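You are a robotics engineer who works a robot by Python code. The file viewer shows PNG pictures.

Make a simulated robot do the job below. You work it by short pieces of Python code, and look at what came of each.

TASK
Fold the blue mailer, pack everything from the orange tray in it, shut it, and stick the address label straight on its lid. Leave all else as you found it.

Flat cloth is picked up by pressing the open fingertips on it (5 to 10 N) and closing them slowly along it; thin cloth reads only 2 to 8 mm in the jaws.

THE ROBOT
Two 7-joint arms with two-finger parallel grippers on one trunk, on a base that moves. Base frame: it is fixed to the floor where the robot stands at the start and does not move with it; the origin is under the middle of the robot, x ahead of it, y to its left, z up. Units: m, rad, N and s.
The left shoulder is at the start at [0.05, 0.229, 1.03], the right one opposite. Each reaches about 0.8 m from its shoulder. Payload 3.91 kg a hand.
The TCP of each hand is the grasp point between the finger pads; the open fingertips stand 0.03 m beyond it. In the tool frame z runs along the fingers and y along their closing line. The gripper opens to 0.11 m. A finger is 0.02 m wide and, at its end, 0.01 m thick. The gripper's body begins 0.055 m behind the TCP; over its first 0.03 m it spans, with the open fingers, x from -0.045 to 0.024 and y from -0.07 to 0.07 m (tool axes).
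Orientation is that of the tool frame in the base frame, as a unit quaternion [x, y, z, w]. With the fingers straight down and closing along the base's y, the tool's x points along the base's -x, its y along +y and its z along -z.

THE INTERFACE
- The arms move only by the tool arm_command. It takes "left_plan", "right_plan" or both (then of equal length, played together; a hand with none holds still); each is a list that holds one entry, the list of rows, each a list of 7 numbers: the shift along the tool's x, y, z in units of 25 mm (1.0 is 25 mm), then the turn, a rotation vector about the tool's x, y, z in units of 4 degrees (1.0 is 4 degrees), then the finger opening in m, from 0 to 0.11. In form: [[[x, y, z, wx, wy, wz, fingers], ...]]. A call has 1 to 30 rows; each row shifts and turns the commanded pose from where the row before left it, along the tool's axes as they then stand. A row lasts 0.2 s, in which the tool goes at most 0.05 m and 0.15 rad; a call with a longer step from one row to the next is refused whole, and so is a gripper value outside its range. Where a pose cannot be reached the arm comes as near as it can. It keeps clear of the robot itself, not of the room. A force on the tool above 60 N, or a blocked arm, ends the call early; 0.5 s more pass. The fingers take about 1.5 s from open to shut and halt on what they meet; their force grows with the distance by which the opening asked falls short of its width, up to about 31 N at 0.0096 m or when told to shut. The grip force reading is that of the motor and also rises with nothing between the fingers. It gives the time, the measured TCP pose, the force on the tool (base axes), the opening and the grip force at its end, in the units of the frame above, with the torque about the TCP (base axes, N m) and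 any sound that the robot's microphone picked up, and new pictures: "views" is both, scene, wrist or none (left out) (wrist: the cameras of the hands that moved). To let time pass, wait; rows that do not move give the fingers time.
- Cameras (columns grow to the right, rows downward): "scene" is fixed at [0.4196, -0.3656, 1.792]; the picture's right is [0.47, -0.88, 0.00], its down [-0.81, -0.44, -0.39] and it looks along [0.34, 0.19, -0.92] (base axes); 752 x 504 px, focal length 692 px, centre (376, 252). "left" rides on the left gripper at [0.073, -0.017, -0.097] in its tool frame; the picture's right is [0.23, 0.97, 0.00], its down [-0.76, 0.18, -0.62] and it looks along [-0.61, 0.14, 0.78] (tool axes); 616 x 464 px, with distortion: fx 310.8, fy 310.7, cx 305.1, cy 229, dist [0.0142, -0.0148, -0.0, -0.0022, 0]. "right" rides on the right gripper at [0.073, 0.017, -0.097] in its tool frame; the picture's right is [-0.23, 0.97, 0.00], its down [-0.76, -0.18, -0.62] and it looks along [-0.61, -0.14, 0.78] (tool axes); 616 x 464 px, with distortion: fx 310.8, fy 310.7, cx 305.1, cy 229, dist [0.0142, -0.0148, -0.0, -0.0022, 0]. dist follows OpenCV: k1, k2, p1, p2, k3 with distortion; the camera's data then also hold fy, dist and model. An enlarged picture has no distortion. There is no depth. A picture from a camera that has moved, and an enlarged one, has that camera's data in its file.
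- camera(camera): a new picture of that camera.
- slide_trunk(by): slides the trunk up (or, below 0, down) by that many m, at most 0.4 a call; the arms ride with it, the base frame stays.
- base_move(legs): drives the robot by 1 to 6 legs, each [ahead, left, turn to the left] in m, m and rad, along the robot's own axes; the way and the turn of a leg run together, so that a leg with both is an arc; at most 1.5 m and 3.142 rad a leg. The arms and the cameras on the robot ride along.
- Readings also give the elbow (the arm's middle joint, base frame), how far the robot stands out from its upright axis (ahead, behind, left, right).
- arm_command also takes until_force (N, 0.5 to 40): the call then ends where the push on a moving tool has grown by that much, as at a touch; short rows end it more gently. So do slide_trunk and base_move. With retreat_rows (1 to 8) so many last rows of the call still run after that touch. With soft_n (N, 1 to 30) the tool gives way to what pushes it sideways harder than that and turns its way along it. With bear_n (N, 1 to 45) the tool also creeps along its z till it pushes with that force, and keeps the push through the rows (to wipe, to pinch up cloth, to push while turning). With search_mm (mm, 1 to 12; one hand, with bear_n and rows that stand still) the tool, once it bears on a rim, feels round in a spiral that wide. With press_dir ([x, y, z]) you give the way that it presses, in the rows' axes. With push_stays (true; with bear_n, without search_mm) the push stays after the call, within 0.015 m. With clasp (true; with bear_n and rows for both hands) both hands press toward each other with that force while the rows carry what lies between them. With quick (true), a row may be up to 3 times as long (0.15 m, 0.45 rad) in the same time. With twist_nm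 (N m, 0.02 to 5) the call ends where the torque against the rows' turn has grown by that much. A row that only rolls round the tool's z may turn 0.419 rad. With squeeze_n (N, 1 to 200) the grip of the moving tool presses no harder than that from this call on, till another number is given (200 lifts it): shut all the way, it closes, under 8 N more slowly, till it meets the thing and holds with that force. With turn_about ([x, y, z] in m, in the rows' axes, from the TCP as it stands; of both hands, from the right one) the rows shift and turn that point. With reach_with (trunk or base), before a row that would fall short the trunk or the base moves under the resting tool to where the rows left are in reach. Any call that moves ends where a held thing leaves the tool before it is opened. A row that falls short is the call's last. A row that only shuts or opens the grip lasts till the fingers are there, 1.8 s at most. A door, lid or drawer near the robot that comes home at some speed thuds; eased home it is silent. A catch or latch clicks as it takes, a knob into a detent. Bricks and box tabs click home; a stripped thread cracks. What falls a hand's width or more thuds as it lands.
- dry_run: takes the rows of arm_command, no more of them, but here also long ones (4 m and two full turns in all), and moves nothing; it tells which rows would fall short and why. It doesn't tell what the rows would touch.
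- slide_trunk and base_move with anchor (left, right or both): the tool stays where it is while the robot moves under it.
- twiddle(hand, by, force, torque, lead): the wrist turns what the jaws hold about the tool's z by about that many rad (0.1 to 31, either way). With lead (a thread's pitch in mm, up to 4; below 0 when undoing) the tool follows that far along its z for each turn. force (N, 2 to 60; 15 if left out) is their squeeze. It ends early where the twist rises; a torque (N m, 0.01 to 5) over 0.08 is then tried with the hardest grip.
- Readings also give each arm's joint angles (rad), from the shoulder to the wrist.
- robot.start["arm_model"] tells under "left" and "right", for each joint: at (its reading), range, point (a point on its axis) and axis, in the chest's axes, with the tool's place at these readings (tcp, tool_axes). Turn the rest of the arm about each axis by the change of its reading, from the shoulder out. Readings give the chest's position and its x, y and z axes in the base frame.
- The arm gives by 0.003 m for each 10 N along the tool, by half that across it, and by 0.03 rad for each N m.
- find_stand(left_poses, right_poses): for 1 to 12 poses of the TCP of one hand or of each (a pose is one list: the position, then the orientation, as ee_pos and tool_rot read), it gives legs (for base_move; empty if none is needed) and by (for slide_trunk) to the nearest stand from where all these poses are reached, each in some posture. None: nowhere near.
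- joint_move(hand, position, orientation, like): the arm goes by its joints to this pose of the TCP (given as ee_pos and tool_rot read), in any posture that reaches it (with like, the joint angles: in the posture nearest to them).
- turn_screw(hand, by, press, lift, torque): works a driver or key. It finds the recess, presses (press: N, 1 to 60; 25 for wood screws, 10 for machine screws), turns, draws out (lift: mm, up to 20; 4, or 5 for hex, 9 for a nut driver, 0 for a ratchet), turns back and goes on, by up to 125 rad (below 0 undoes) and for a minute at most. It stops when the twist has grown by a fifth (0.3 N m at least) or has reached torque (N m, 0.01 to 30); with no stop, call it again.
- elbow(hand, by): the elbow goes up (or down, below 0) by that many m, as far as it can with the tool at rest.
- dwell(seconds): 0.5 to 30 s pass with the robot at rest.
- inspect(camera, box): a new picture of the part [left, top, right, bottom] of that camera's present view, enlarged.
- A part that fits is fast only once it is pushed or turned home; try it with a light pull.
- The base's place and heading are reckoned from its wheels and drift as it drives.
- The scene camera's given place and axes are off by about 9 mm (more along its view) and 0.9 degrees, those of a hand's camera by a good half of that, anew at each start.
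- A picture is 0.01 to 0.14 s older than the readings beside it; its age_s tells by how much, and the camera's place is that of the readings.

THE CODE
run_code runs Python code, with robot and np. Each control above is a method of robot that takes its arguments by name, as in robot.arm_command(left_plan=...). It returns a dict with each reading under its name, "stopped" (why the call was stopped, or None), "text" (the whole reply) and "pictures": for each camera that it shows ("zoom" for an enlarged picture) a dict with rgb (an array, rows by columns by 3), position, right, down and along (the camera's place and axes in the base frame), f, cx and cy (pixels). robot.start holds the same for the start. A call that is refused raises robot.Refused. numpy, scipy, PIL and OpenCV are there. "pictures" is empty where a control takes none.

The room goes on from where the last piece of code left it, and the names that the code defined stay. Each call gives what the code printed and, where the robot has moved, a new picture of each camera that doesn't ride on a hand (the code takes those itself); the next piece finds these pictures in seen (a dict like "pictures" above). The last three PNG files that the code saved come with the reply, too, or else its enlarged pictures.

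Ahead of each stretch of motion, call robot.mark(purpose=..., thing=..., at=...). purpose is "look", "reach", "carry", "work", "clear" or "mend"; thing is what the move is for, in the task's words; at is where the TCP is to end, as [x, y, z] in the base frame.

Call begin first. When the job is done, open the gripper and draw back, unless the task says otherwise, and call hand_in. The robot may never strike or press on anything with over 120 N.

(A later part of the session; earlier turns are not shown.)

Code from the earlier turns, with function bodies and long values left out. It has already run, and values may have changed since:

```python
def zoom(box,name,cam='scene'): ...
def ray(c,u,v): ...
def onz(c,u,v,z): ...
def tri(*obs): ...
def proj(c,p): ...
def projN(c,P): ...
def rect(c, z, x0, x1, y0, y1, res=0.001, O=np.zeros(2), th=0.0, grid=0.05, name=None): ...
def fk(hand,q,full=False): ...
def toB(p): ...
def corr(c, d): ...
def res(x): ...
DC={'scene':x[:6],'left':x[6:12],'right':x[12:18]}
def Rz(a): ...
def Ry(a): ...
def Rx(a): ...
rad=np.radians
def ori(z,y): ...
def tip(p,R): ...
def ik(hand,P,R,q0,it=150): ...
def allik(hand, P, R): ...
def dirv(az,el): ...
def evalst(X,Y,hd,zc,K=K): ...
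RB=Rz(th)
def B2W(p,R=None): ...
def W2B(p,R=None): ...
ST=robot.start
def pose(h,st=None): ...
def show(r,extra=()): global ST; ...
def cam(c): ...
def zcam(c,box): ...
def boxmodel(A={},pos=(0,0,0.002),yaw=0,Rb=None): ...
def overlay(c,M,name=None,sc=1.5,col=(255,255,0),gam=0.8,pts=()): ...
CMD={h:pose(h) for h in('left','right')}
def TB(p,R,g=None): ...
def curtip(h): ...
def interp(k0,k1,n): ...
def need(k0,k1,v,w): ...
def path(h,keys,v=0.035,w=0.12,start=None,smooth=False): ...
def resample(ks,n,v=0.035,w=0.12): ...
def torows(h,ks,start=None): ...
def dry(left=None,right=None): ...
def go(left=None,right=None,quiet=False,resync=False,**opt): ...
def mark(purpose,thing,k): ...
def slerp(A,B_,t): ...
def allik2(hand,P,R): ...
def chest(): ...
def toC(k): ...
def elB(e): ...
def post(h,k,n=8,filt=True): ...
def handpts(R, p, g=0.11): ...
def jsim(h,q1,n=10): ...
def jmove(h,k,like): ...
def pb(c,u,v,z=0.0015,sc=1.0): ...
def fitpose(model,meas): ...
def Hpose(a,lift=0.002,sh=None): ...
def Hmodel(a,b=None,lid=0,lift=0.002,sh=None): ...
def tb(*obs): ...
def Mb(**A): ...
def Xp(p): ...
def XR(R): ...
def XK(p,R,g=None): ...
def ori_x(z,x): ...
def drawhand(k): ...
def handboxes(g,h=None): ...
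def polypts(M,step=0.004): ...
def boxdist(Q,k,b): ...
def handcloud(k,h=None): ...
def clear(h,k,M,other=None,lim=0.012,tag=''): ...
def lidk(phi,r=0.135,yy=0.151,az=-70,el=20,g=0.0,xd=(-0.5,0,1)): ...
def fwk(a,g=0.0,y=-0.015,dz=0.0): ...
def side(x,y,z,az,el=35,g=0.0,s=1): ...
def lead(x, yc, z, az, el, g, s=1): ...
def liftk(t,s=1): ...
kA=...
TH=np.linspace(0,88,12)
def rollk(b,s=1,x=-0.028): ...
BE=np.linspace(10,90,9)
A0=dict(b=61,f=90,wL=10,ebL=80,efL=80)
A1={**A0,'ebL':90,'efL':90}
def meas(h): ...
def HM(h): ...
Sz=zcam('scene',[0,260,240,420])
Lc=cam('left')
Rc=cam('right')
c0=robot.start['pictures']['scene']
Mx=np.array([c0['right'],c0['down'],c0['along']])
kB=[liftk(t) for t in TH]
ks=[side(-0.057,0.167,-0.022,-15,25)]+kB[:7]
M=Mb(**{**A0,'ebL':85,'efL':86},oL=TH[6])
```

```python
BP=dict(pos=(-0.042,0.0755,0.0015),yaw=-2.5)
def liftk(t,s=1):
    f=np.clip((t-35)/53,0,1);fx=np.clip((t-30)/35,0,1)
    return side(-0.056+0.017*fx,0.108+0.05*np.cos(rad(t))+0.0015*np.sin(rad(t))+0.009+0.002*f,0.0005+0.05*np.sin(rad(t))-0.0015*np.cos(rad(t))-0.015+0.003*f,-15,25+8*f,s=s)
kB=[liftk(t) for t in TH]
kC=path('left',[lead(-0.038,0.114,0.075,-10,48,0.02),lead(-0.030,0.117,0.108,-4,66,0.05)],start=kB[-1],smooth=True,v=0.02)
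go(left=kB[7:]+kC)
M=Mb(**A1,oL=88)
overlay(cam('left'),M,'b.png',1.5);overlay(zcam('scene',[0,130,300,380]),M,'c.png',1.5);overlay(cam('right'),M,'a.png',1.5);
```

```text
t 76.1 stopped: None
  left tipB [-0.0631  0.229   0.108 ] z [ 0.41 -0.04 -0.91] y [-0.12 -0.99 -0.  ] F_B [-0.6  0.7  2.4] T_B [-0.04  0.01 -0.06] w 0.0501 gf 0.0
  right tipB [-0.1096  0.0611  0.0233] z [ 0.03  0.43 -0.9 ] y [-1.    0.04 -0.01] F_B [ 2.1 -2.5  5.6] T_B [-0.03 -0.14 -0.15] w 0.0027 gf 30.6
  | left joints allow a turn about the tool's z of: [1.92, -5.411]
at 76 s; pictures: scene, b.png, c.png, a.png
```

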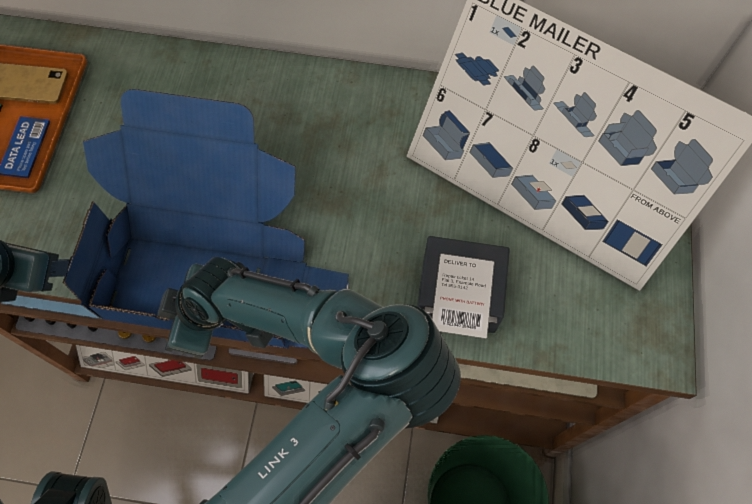

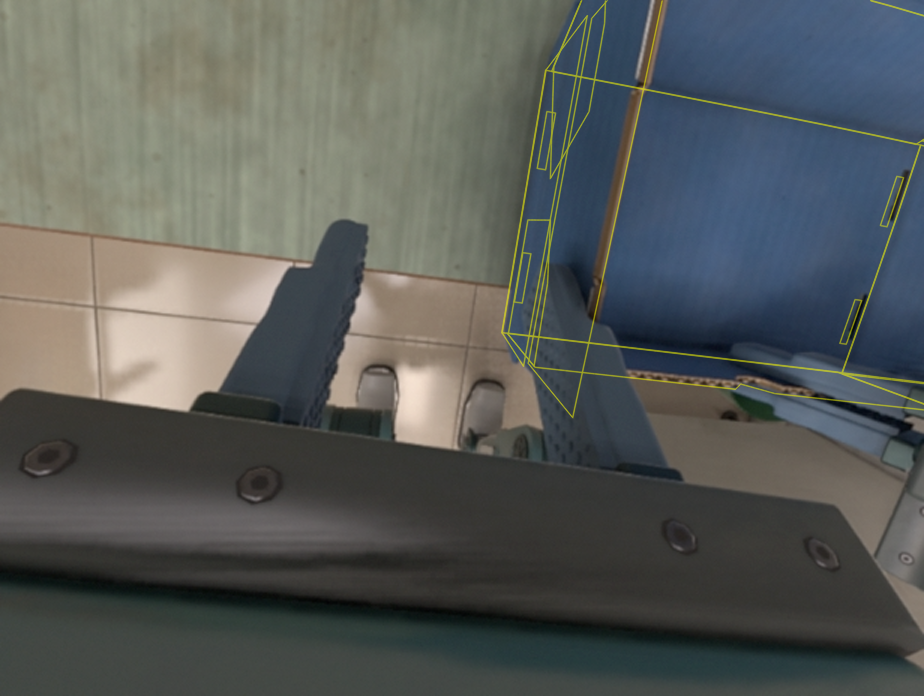

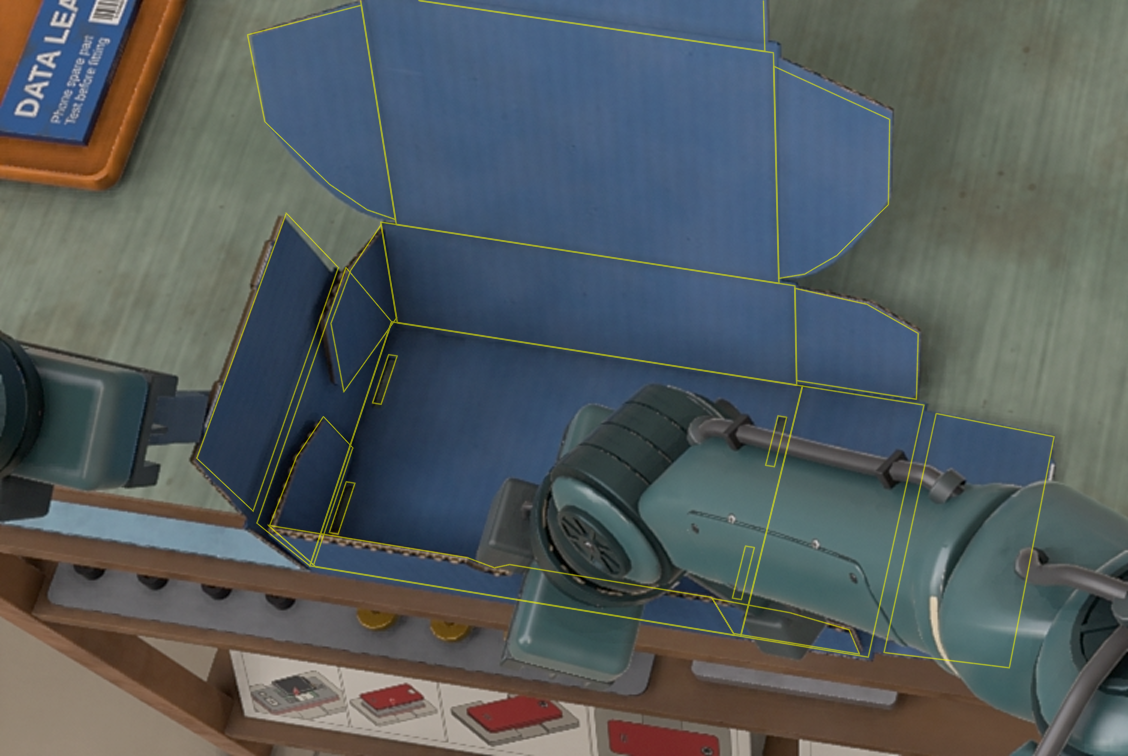

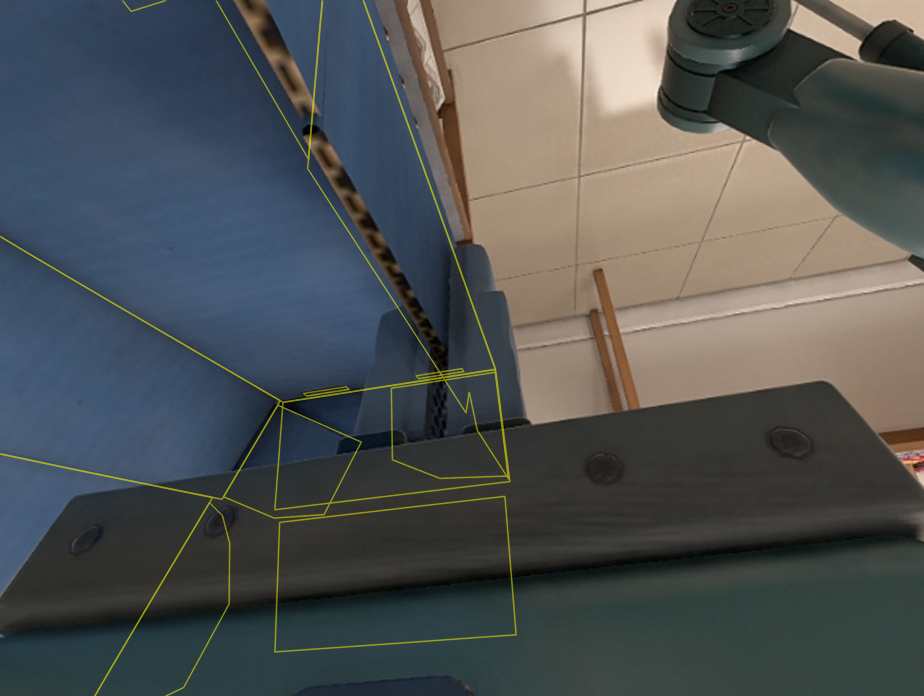

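```python
BP=dict(pos=(-0.0435,0.0755,0.0015),yaw=-2.4)
kD=[rollk(b) for b in BE]
go(left=kD[:5])
M=Mb(**A1,oL=90,iL=50)
overlay(cam('left'),M,'b.png',1.5);overlay(zcam('scene',[0,170,200,340]),M,'c.png',1.5);
```

```text
t 77.4 stopped: None
  left tipB [-0.0673  0.1936  0.1006] z [ 0.34 -0.   -0.94] y [-0.04 -1.   -0.01] F_B [0.5 5.2 1.9] T_B [ 0.08 -0.01 -0.01] w 0.0567 gf 0.1
  right tipB [-0.1098  0.0611  0.0233] z [ 0.03  0.43 -0.9 ] y [-1.    0.04 -0.01] F_B [ 0.7 -2.3  5.2] T_B [ 0.03 -0.14 -0.15] w 0.0027 gf 30.8
  | left joints allow a turn about the tool's z of: [1.571, -5.061]
  lag left [-0.0006  0.0022  0.0015] 0.01
at 77 s; pictures: scene, b.png, c.png
```

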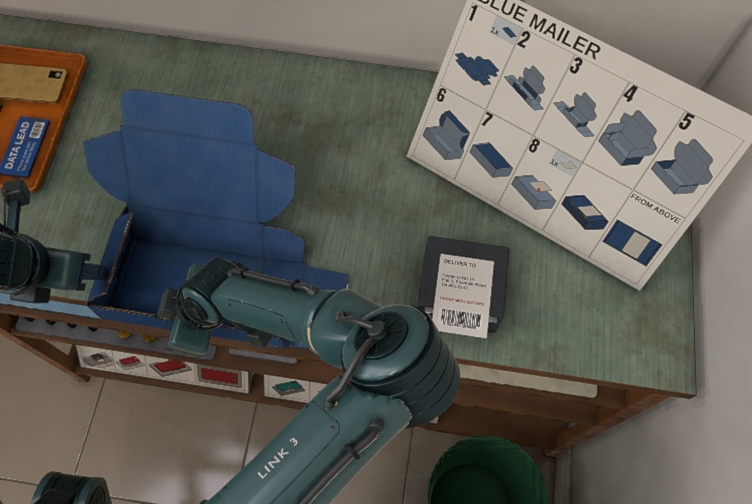

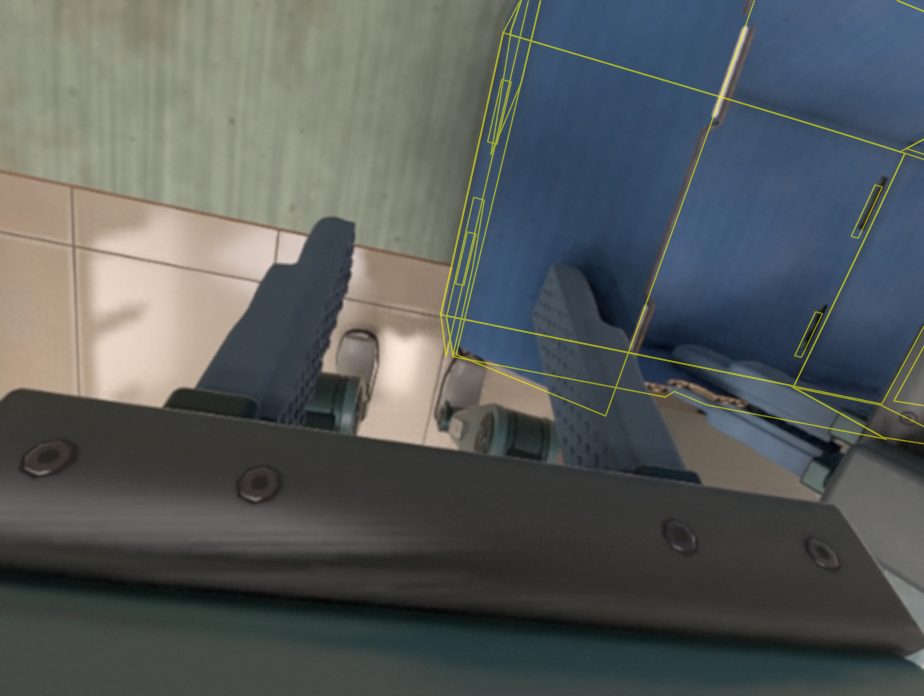

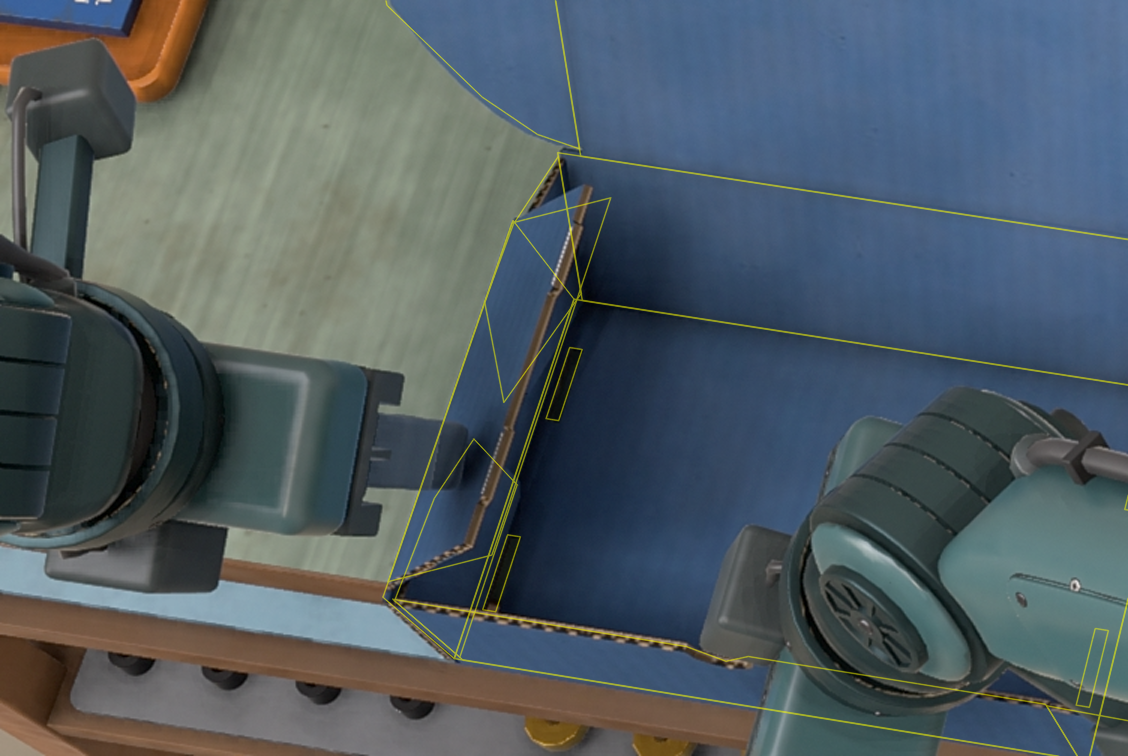

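```python
go(left=kD[5:]+[lead(-0.028,0.0625,0.068,0,70,0.058)])
M=Mb(**A1,oL=90,iL=90)
overlay(cam('left'),M,'b.png',1.5);overlay(zcam('scene',[0,170,200,340]),M,'c.png',1.5);overlay(cam('right'),{},'a.png',1.5);
```

```text
t 78.8 stopped: None
  left tipB [-0.0679  0.1811  0.0818] z [ 0.36 -0.03 -0.93] y [-0.04 -1.    0.02] F_B [-3.1 14.3 30.7] T_B [-0.59  0.09 -0.05] w 0.0561 gf 0.1
  right tipB [-0.11    0.061   0.0231] z [ 0.03  0.43 -0.9 ] y [-1.    0.04 -0.02] F_B [ 2.3 -3.3  4.4] T_B [ 0.09 -0.28 -0.16] w 0.0027 gf 30.9
  | left joints allow a turn about the tool's z of: [1.92, -4.538]
  lag left [-0.001   0.0035  0.0137] 0.024
at 80 s; pictures: scene, b.png, c.png, a.png
```

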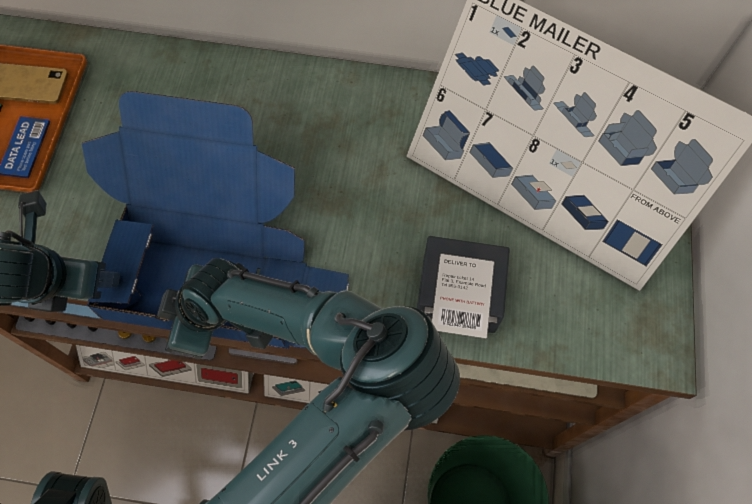

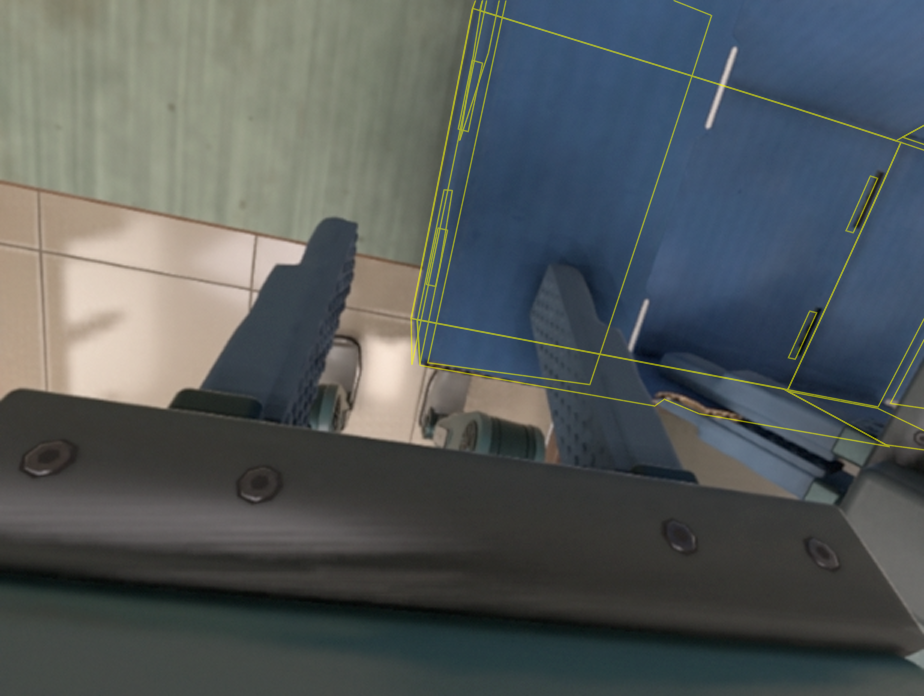

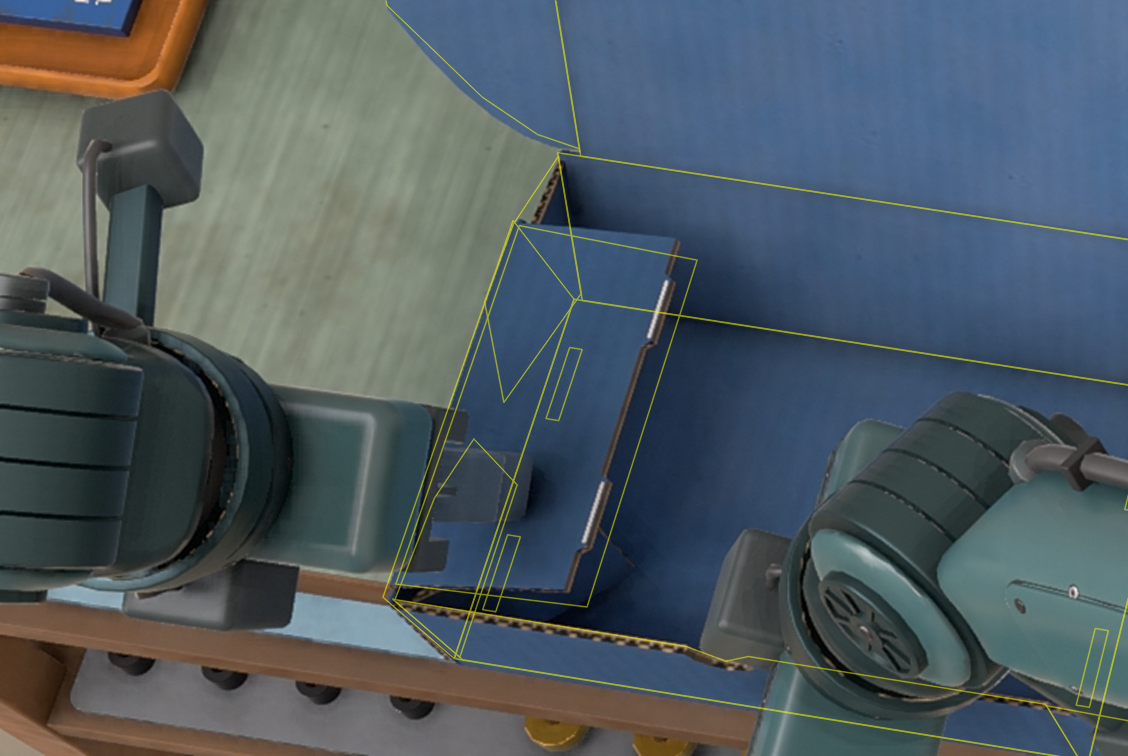

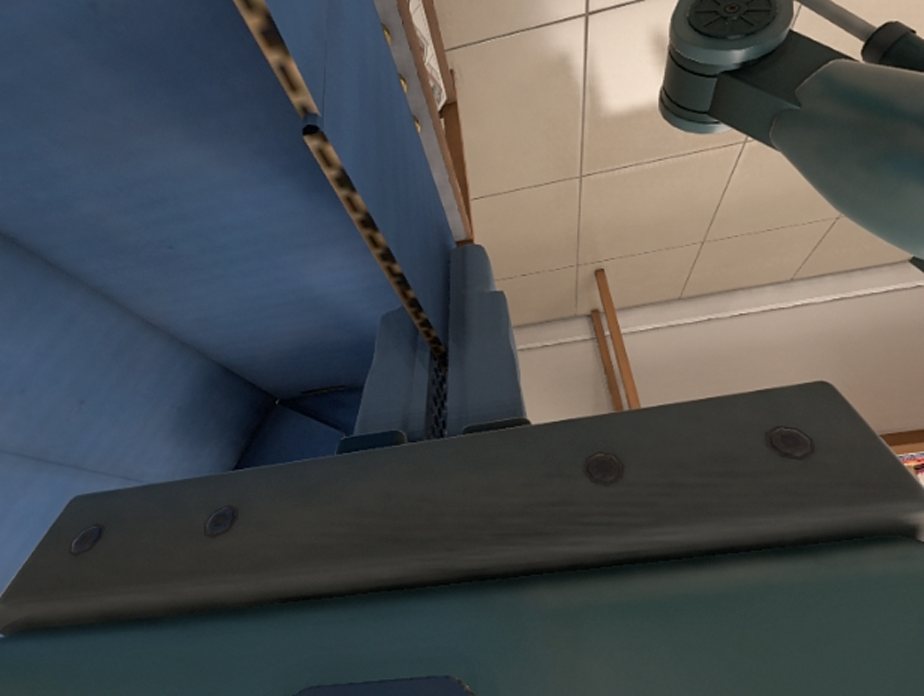

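```python
Sz=zcam('scene',[70,190,190,320]);overlay(Sz,{},'a.png',1.5,gam=0.6)
Sz2=zcam('scene',[95,195,165,255]);overlay(Sz2,{},'b.png',1.5,gam=0.6)
Rz_=zcam('right',[130,220,270,325]);overlay(Rz_,{},'c.png',1.5,gam=0.5)
```

```text
at 80 s; pictures: a.png, b.png, c.png
```

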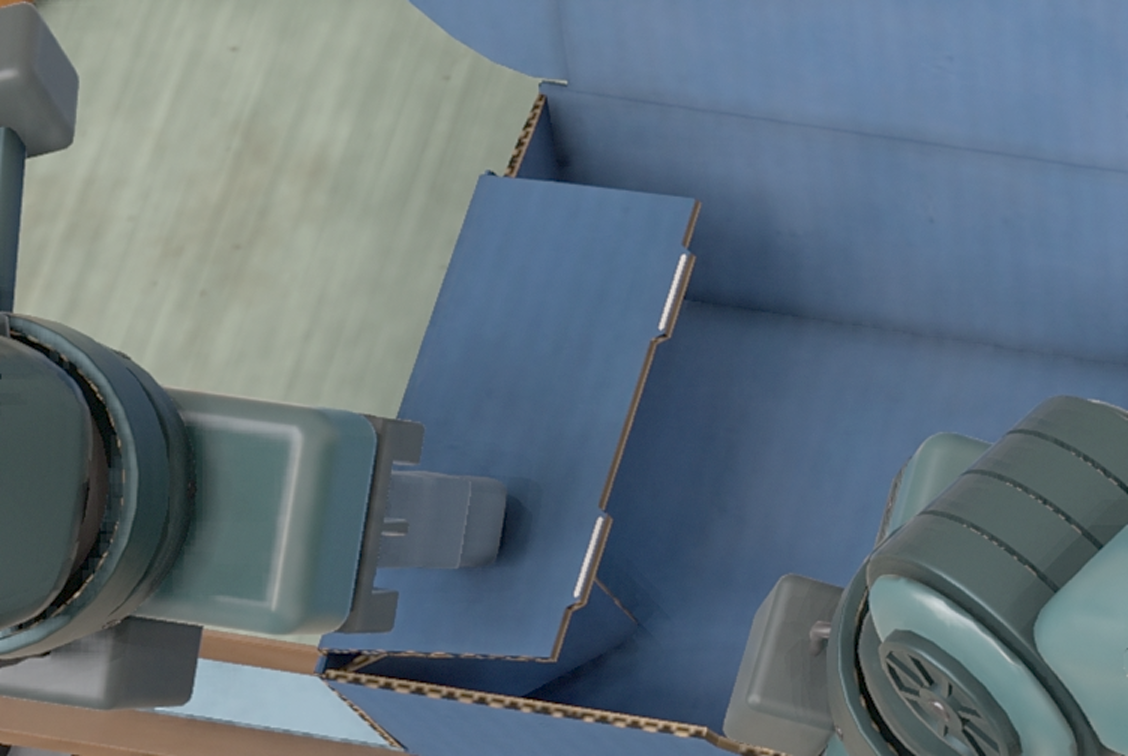

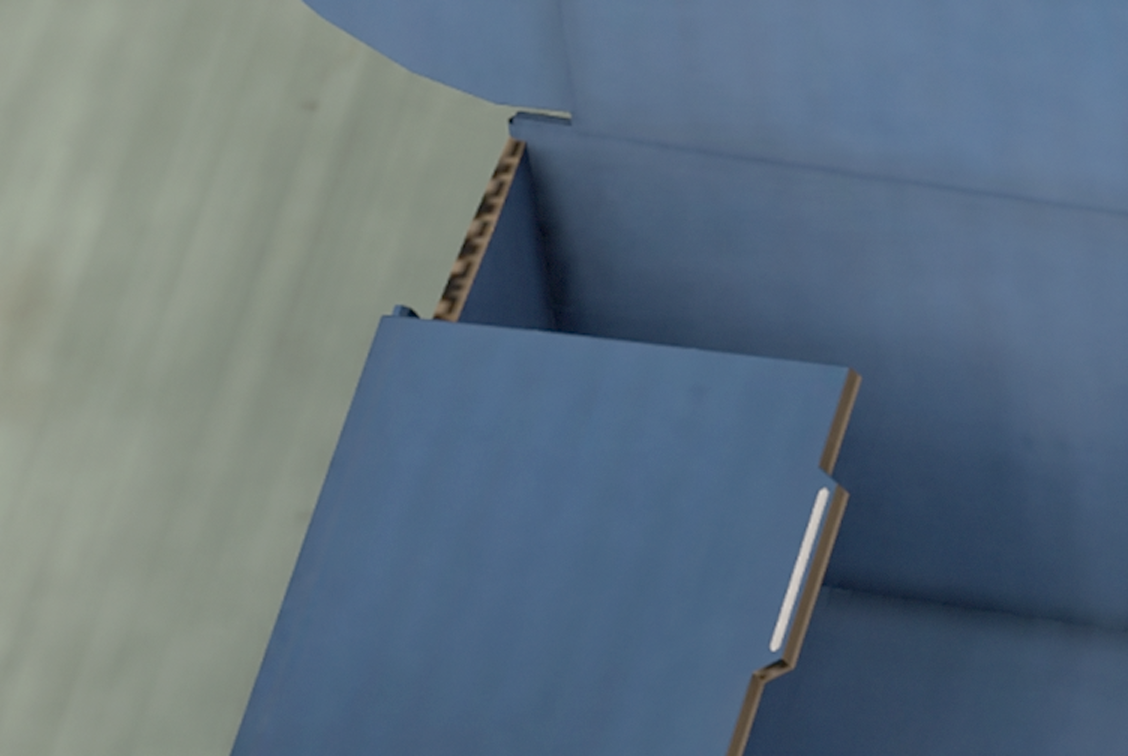

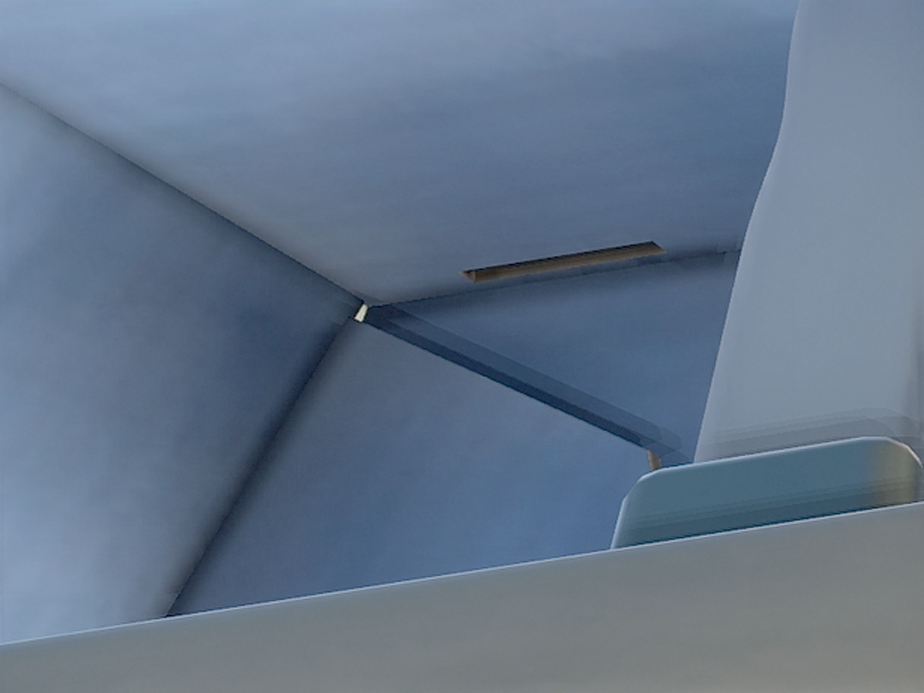

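```python
k=lead(-0.028,0.094,0.106,0,70,0.058)
mark('mend','blue mailer',k)
go(left=path('left',[lead(-0.028,0.072,0.092,0,70,0.058),k],smooth=True,v=0.015))
M=Mb(**A1,oL=88,iL=25)
overlay(cam('left'),M,'b.png',1.5);overlay(zcam('scene',[0,170,200,340]),M,'c.png',1.5)
def kA_(x,yc,z,az,el,g,roll=0,s=1):
    # (x,yc,z): middle of the lower tip edge of the leading finger A
    d=dirv(az*s,el);R=ori_x(d,[np.cos(rad(az)),np.sin(rad(az*s)),1.0]);o=np.array([-np.sin(rad(az))*1.0,np.cos(rad(az))*s,0])
    sg=np.sign(R[:,1]@o);R2=R@Rz(rad(roll)*sg);o=R2[:,1]*sg
    return XK(np.array([x,yc*s,z])+(g/2+0.005)*o+0.01*R2[:,0],R2,g)
k=kA_(0.02,0.075,0.062,-78,17,0.05,12);print(k[1],k[0])
def loc(p): return Rz(rad(-BP['yaw']))@(np.array(p)-np.array(BP['pos'])*[1,1,0])
def fingers(k): return [loc(k[0]+s*k[1][:,1]*(k[2]/2)).round(4) for s in(1,-1)]
print(fingers(k))
```

```text
t 81.4 stopped: None
  left tipB [-0.0678  0.2107  0.1048] z [ 0.34 -0.01 -0.94] y [-0.04 -1.   -0.  ] F_B [ 1.   0.3 -0.3] T_B [0.01 0.03 0.05] w 0.0581 gf 0.0
  right tipB [-0.11    0.0612  0.0233] z [ 0.03  0.43 -0.9 ] y [-1.    0.04 -0.01] F_B [ 0.6 -2.3  4.3] T_B [-0.05 -0.12 -0.11] w 0.0027 gf 31.2
  | left joints allow a turn about the tool's z of: [1.571, -5.061]
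  lag left [-0.0019  0.001  -0.0012] 0.003
[[ 0.2527 -0.9543  0.1595]
 [-0.2473 -0.2231 -0.9429]
 [ 0.9354  0.1988 -0.2924]] [0.0108 0.1538 0.0654]
[array([0.0273, 0.0739, 0.0704]), array([0.0746, 0.0871, 0.0604])]
at 81 s; pictures: scene, b.png, c.png
```

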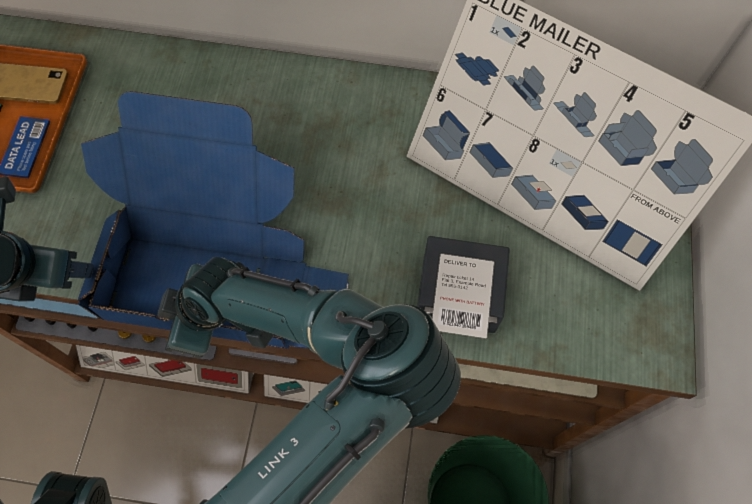

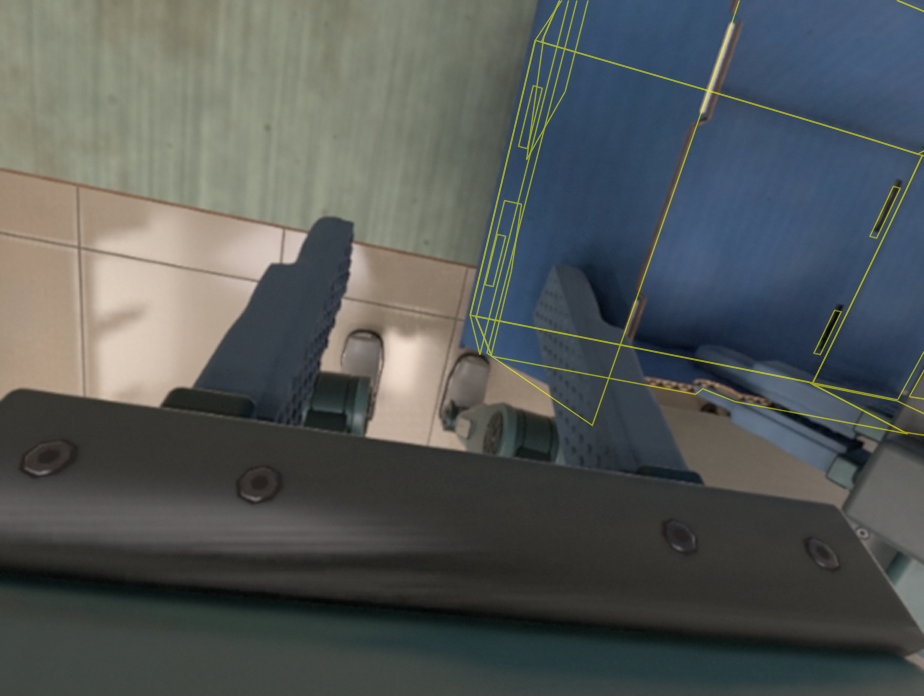

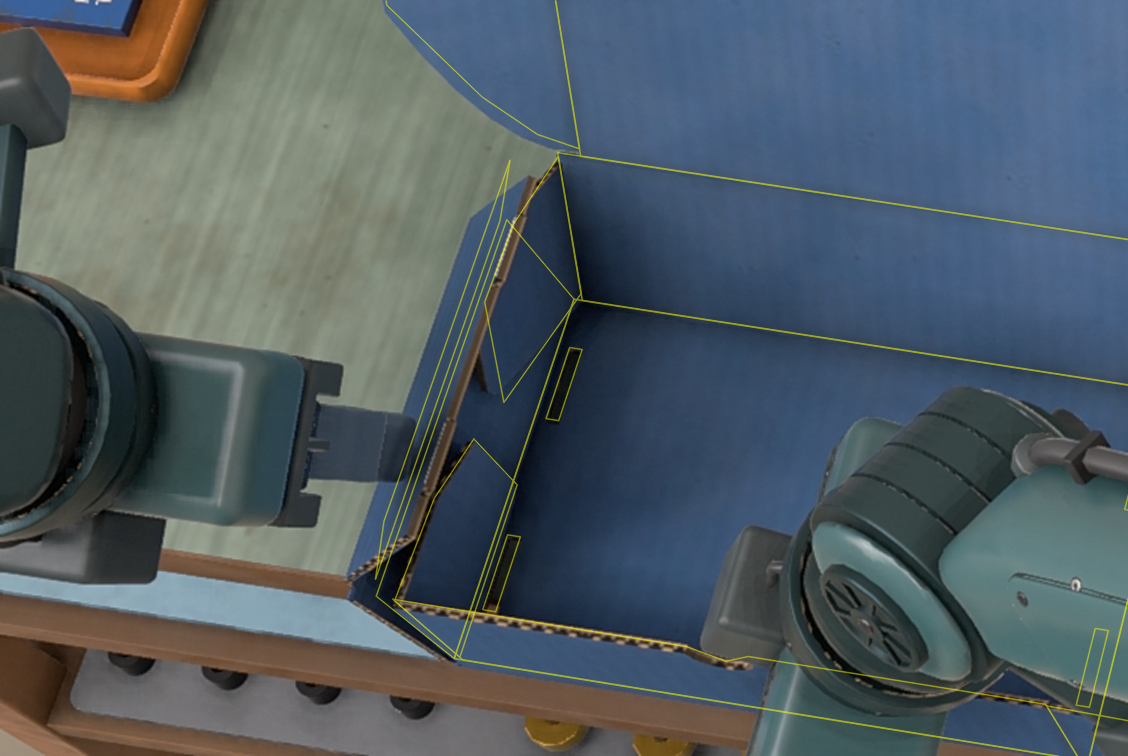

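```python
CMD['left']=pose('left')
P1=kA_(0.0,0.110,0.097,-35,48,0.09,3);P2=kA_(0.028,0.125,0.084,-68,24,0.11,10);P3=kA_(0.032,0.118,0.082,-92,17,0.11,12);P4=kA_(0.026,0.096,0.083,-95,17,0.103,12)
P5=kA_(0.02,0.093,0.084,-94,17,0.047,12);P6=kA_(0.019,0.078,0.079,-83,17,0.046,12);P7=kA_(0.017,0.074,0.061,-78,17,0.046,12)
ka=path('left',[P1,P2,P3,P4],smooth=True,v=0.03)
kb=path('left',[P5],start=P4,v=0.006);kc=path('left',[P6,P7],start=P5,v=0.005,smooth=True)
print(len(ka),len(kb),len(kc));dry(left=ka+kb+kc[::2])
kR=curtip('right')
def only(M,ex): return {n:v for n,v in M.items() if n not in ex}
for k in ka[2:]: clear('left',k,only(Mb(b=62,f=90,wL=10,ebL=82,efL=88,oL=70,iL=50),['iL']),kR,tag=str(fingers(k)))
for k in [kb[-1]]+kc[::2]+kc[-1:]: clear('left',k,only(Mb(b=87,f=90,wL=10,ebL=88,efL=88,oL=90,iL=50),['iL']),kR,tag=str(fingers(k)))
```

```text
16 6 7
dry: every row is in reach
[array([-0.0086,  0.1056,  0.105 ]), array([0.012 , 0.1765, 0.1015])] bench 97 | 
[array([-0.0024,  0.1065,  0.1047]), array([0.0269, 0.1799, 0.1004])] bench 95 | 
[array([0.0034, 0.1077, 0.1041]), array([0.0419, 0.1824, 0.0988])] bench 93 | 
[array([0.0088, 0.1092, 0.1031]), array([0.0568, 0.1838, 0.0965])] bench 90 | 
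[array([0.0138, 0.111 , 0.1019]), array([0.0713, 0.184 , 0.0935])] bench 86 | 
[array([0.0185, 0.1131, 0.1003]), array([0.0853, 0.1829, 0.0897])] bench 82 | 
[array([0.0231, 0.1154, 0.0985]), array([0.0987, 0.1808, 0.0854])] bench 77 | 
[array([0.0272, 0.1176, 0.0966]), array([0.1112, 0.1769, 0.0812])] bench 72 | 
[array([0.0307, 0.1195, 0.0948]), array([0.1225, 0.171 , 0.0776])] bench 68 | 
[array([0.0336, 0.1205, 0.0931]), array([0.1321, 0.1626, 0.0745])] bench 65 | 
[array([0.0356, 0.1201, 0.0919]), array([0.139 , 0.1513, 0.0721])] bench 60 | 
[array([0.0366, 0.1178, 0.0913]), array([0.1428, 0.1368, 0.0704])] bench 55 | 
[array([0.0372, 0.1126, 0.0908]), array([0.1438, 0.1192, 0.0693])] bench 51 | f1-ebL 12
[array([0.0327, 0.0928, 0.0914]), array([0.1336, 0.0903, 0.0709])] bench 51 | 
[array([0.0268, 0.09  , 0.0924]), array([0.0728, 0.0896, 0.083 ])] bench 58 | f2-b 10, f2-lid 1, f2-wL 1, g2-lid 11, g2-wL 5
[array([0.0265, 0.0852, 0.0906]), array([0.0721, 0.0879, 0.0814])] bench 56 | f2-b 8, f2-lid 0, f2-wL -0, g2-lid 9, g2-wL 2, body-wL 11
[array([0.026 , 0.0775, 0.0856]), array([0.0705, 0.0852, 0.0764])] bench 51 | f2-b 3, f2-lid -3, f2-ebL 8, f2-wL -2, f2-oL 8, g2-b 9, g2-lid 6, g2-ebL 10, g2-wL -2, g2-oL 8, body-wL 9
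[array([0.0252, 0.0745, 0.0777]), array([0.0691, 0.0848, 0.0685])] bench 43 | f2-b -3, f2-lid -4, f2-ebL 1, f2-wL -4, f2-oL 0, g1-oL 12, g2-b 4, g2-lid 6, g2-ebL 4, g2-wL -4, g2-oL 0, body-wL 10
[array([0.0243, 0.0729, 0.0694]), array([0.0678, 0.085 , 0.0602])] bench 35 | f2-b -5, f2-lid -4, f2-ebL -3, f2-wL -4, f2-oL -0, g1-oL 5, g2-b 3, g2-lid 7, g2-ebL 2, g2-wL -4, g2-oL -1
[array([0.0243, 0.0729, 0.0694]), array([0.0678, 0.085 , 0.0602])] bench 35 | f2-b -5, f2-lid -4, f2-ebL -3, f2-wL -4, f2-oL -0, g1-oL 5, g2-b 3, g2-lid 7, g2-ebL 2, g2-wL -4, g2-oL -1
at 81 s; pictures: scene
```

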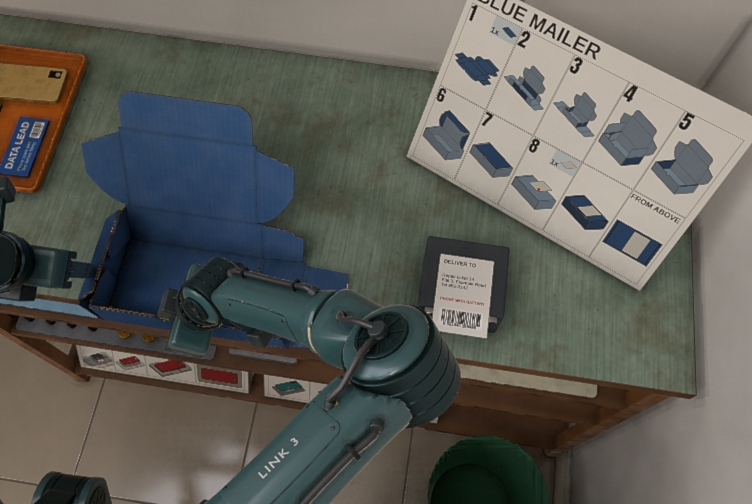

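```python
P5=kA_(0.02,0.093,0.084,-94,16,0.049,12);P6=kA_(0.019,0.080,0.079,-90,14,0.049,11);P7=kA_(0.018,0.077,0.0635,-88,14,0.050,10)
kb=path('left',[P5],start=P4,v=0.006);kc=path('left',[P6,P7],start=P5,v=0.005,smooth=True)
for k in [kb[-1]]+kc[::2]+kc[-1:]: clear('left',k,only(Mb(b=87,f=90,wL=10,ebL=88,efL=88,oL=90,iL=50),['iL']),kR,tag=str(fingers(k)))
mark('mend','blue mailer',P5)
go(left=ka)
M=Mb(b=62,f=90,wL=10,ebL=82,efL=88,oL=75,iL=50)
overlay(cam('left'),M,'b.png',1.5);overlay(zcam('scene',[0,150,240,340]),M,'c.png',1.5);
```

```text
[array([0.0268, 0.0901, 0.0924]), array([0.0748, 0.0896, 0.0826])] bench 56 | f2-b 10, f2-lid 3, f2-wL 3, g2-wL 7
[array([0.0264, 0.0857, 0.0907]), array([0.0745, 0.0861, 0.0811])] bench 53 | f2-b 8, f2-lid 3, f2-wL 3, g2-lid 10, g2-wL 5, body-wL 11
[array([0.0257, 0.0784, 0.0853]), array([0.074 , 0.0807, 0.0762])] bench 47 | f2-b 4, f2-lid 2, f2-ebL 10, f2-wL 2, f2-oL 10, g2-b 8, g2-lid 5, g2-ebL 9, g2-wL 3, g2-oL 9, body-wL 7
[array([0.025 , 0.0759, 0.0767]), array([0.0739, 0.0792, 0.068 ])] bench 39 | f1-oL 12, f2-b 2, f2-lid 2, f2-ebL 3, f2-wL 2, f2-oL 7, g1-oL 9, g2-b 2, g2-lid 4, g2-ebL 2, g2-wL 3, g2-oL 5, body-wL 8
[array([0.0247, 0.0751, 0.0722]), array([0.0739, 0.0789, 0.0638])] bench 35 | f1-oL 10, f2-b 2, f2-lid 3, f2-ebL 3, f2-wL 3, f2-oL 7, g1-ebL 11, g1-oL 5, g2-b 2, g2-lid 4, g2-ebL 2, g2-wL 4, g2-oL 4, body-wL 10
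t 85.5 stopped: None
  left tipB [0.0442 0.1617 0.08  ] z [-0.13 -0.95 -0.29] y [-0.98  0.07  0.2 ] F_B [0.5 0.5 1. ] T_B [-0.03  0.02 -0.04] w 0.1032 gf 0.1
  right tipB [-0.1115  0.0612  0.0234] z [ 0.03  0.43 -0.9 ] y [-1.    0.04 -0.01] F_B [ 0.5 -0.3  6.3] T_B [-0.04 -0.16 -0.1 ] w 0.0027 gf 30.7
  | left joints allow a turn about the tool's z of: [1.396, -5.061]
  lag left [ 0.001  -0.0019 -0.0011] 0.008
at 86 s; pictures: scene, b.png, c.png
```

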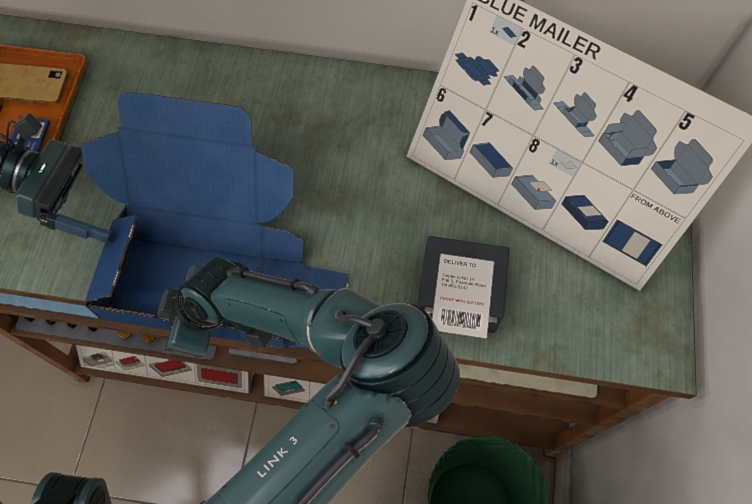

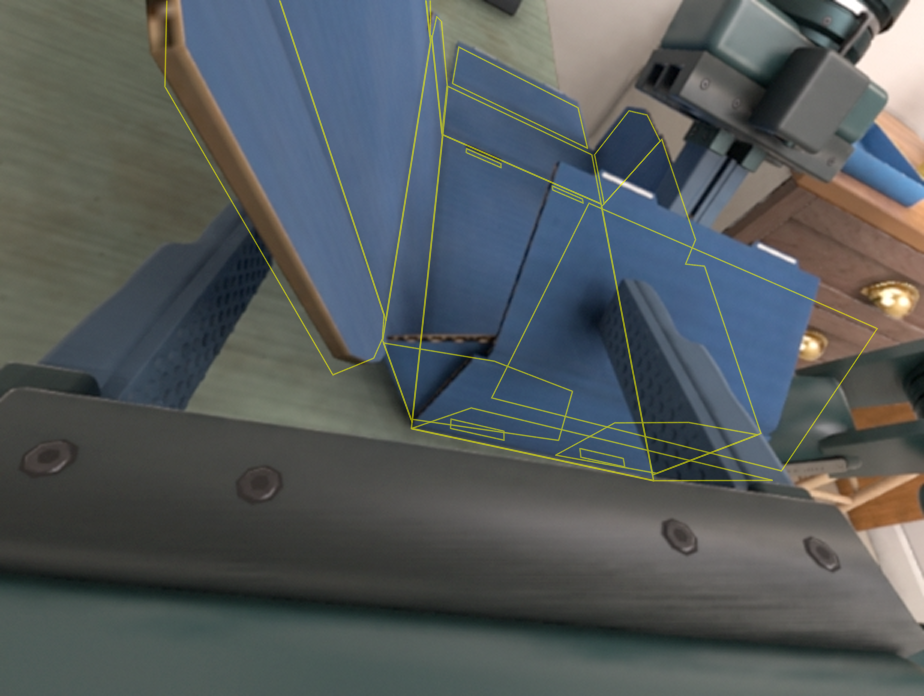

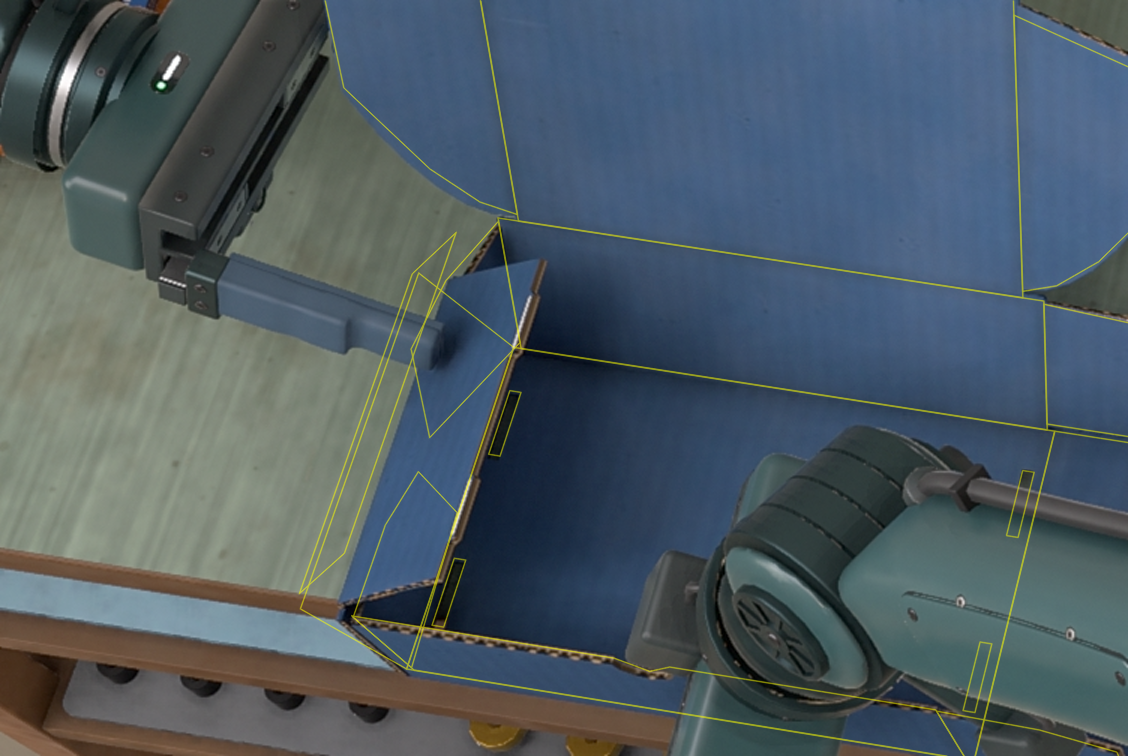

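```python
go(left=kb+kb[-1:]*2)
M=Mb(b=87,f=90,wL=10,ebL=90,efL=90,oL=90,iL=55)
overlay(cam('left'),M,'b.png',1.5);overlay(zcam('scene',[0,150,240,340]),M,'c.png',1.5);overlay(zcam('right',[60,150,320,345]),M,'a.png',1.5,gam=0.6)
```

```text
t 87.2 stopped: None
  left tipB [0.0108 0.1628 0.0875] z [-0.11 -0.95 -0.28] y [-0.98  0.06  0.2 ] F_B [ 1.5  0.1 -0.1] T_B [-0.02  0.01 -0.02] w 0.0486 gf 0.2
  right tipB [-0.1118  0.0612  0.0231] z [ 0.03  0.43 -0.9 ] y [-1.    0.04 -0.01] F_B [-0.2 -1.2  4.9] T_B [ 0.01 -0.09 -0.06] w 0.0027 gf 30.7
  | left joints allow a turn about the tool's z of: [1.571, -5.236]
at 87 s; pictures: scene, b.png, c.png, a.png
```

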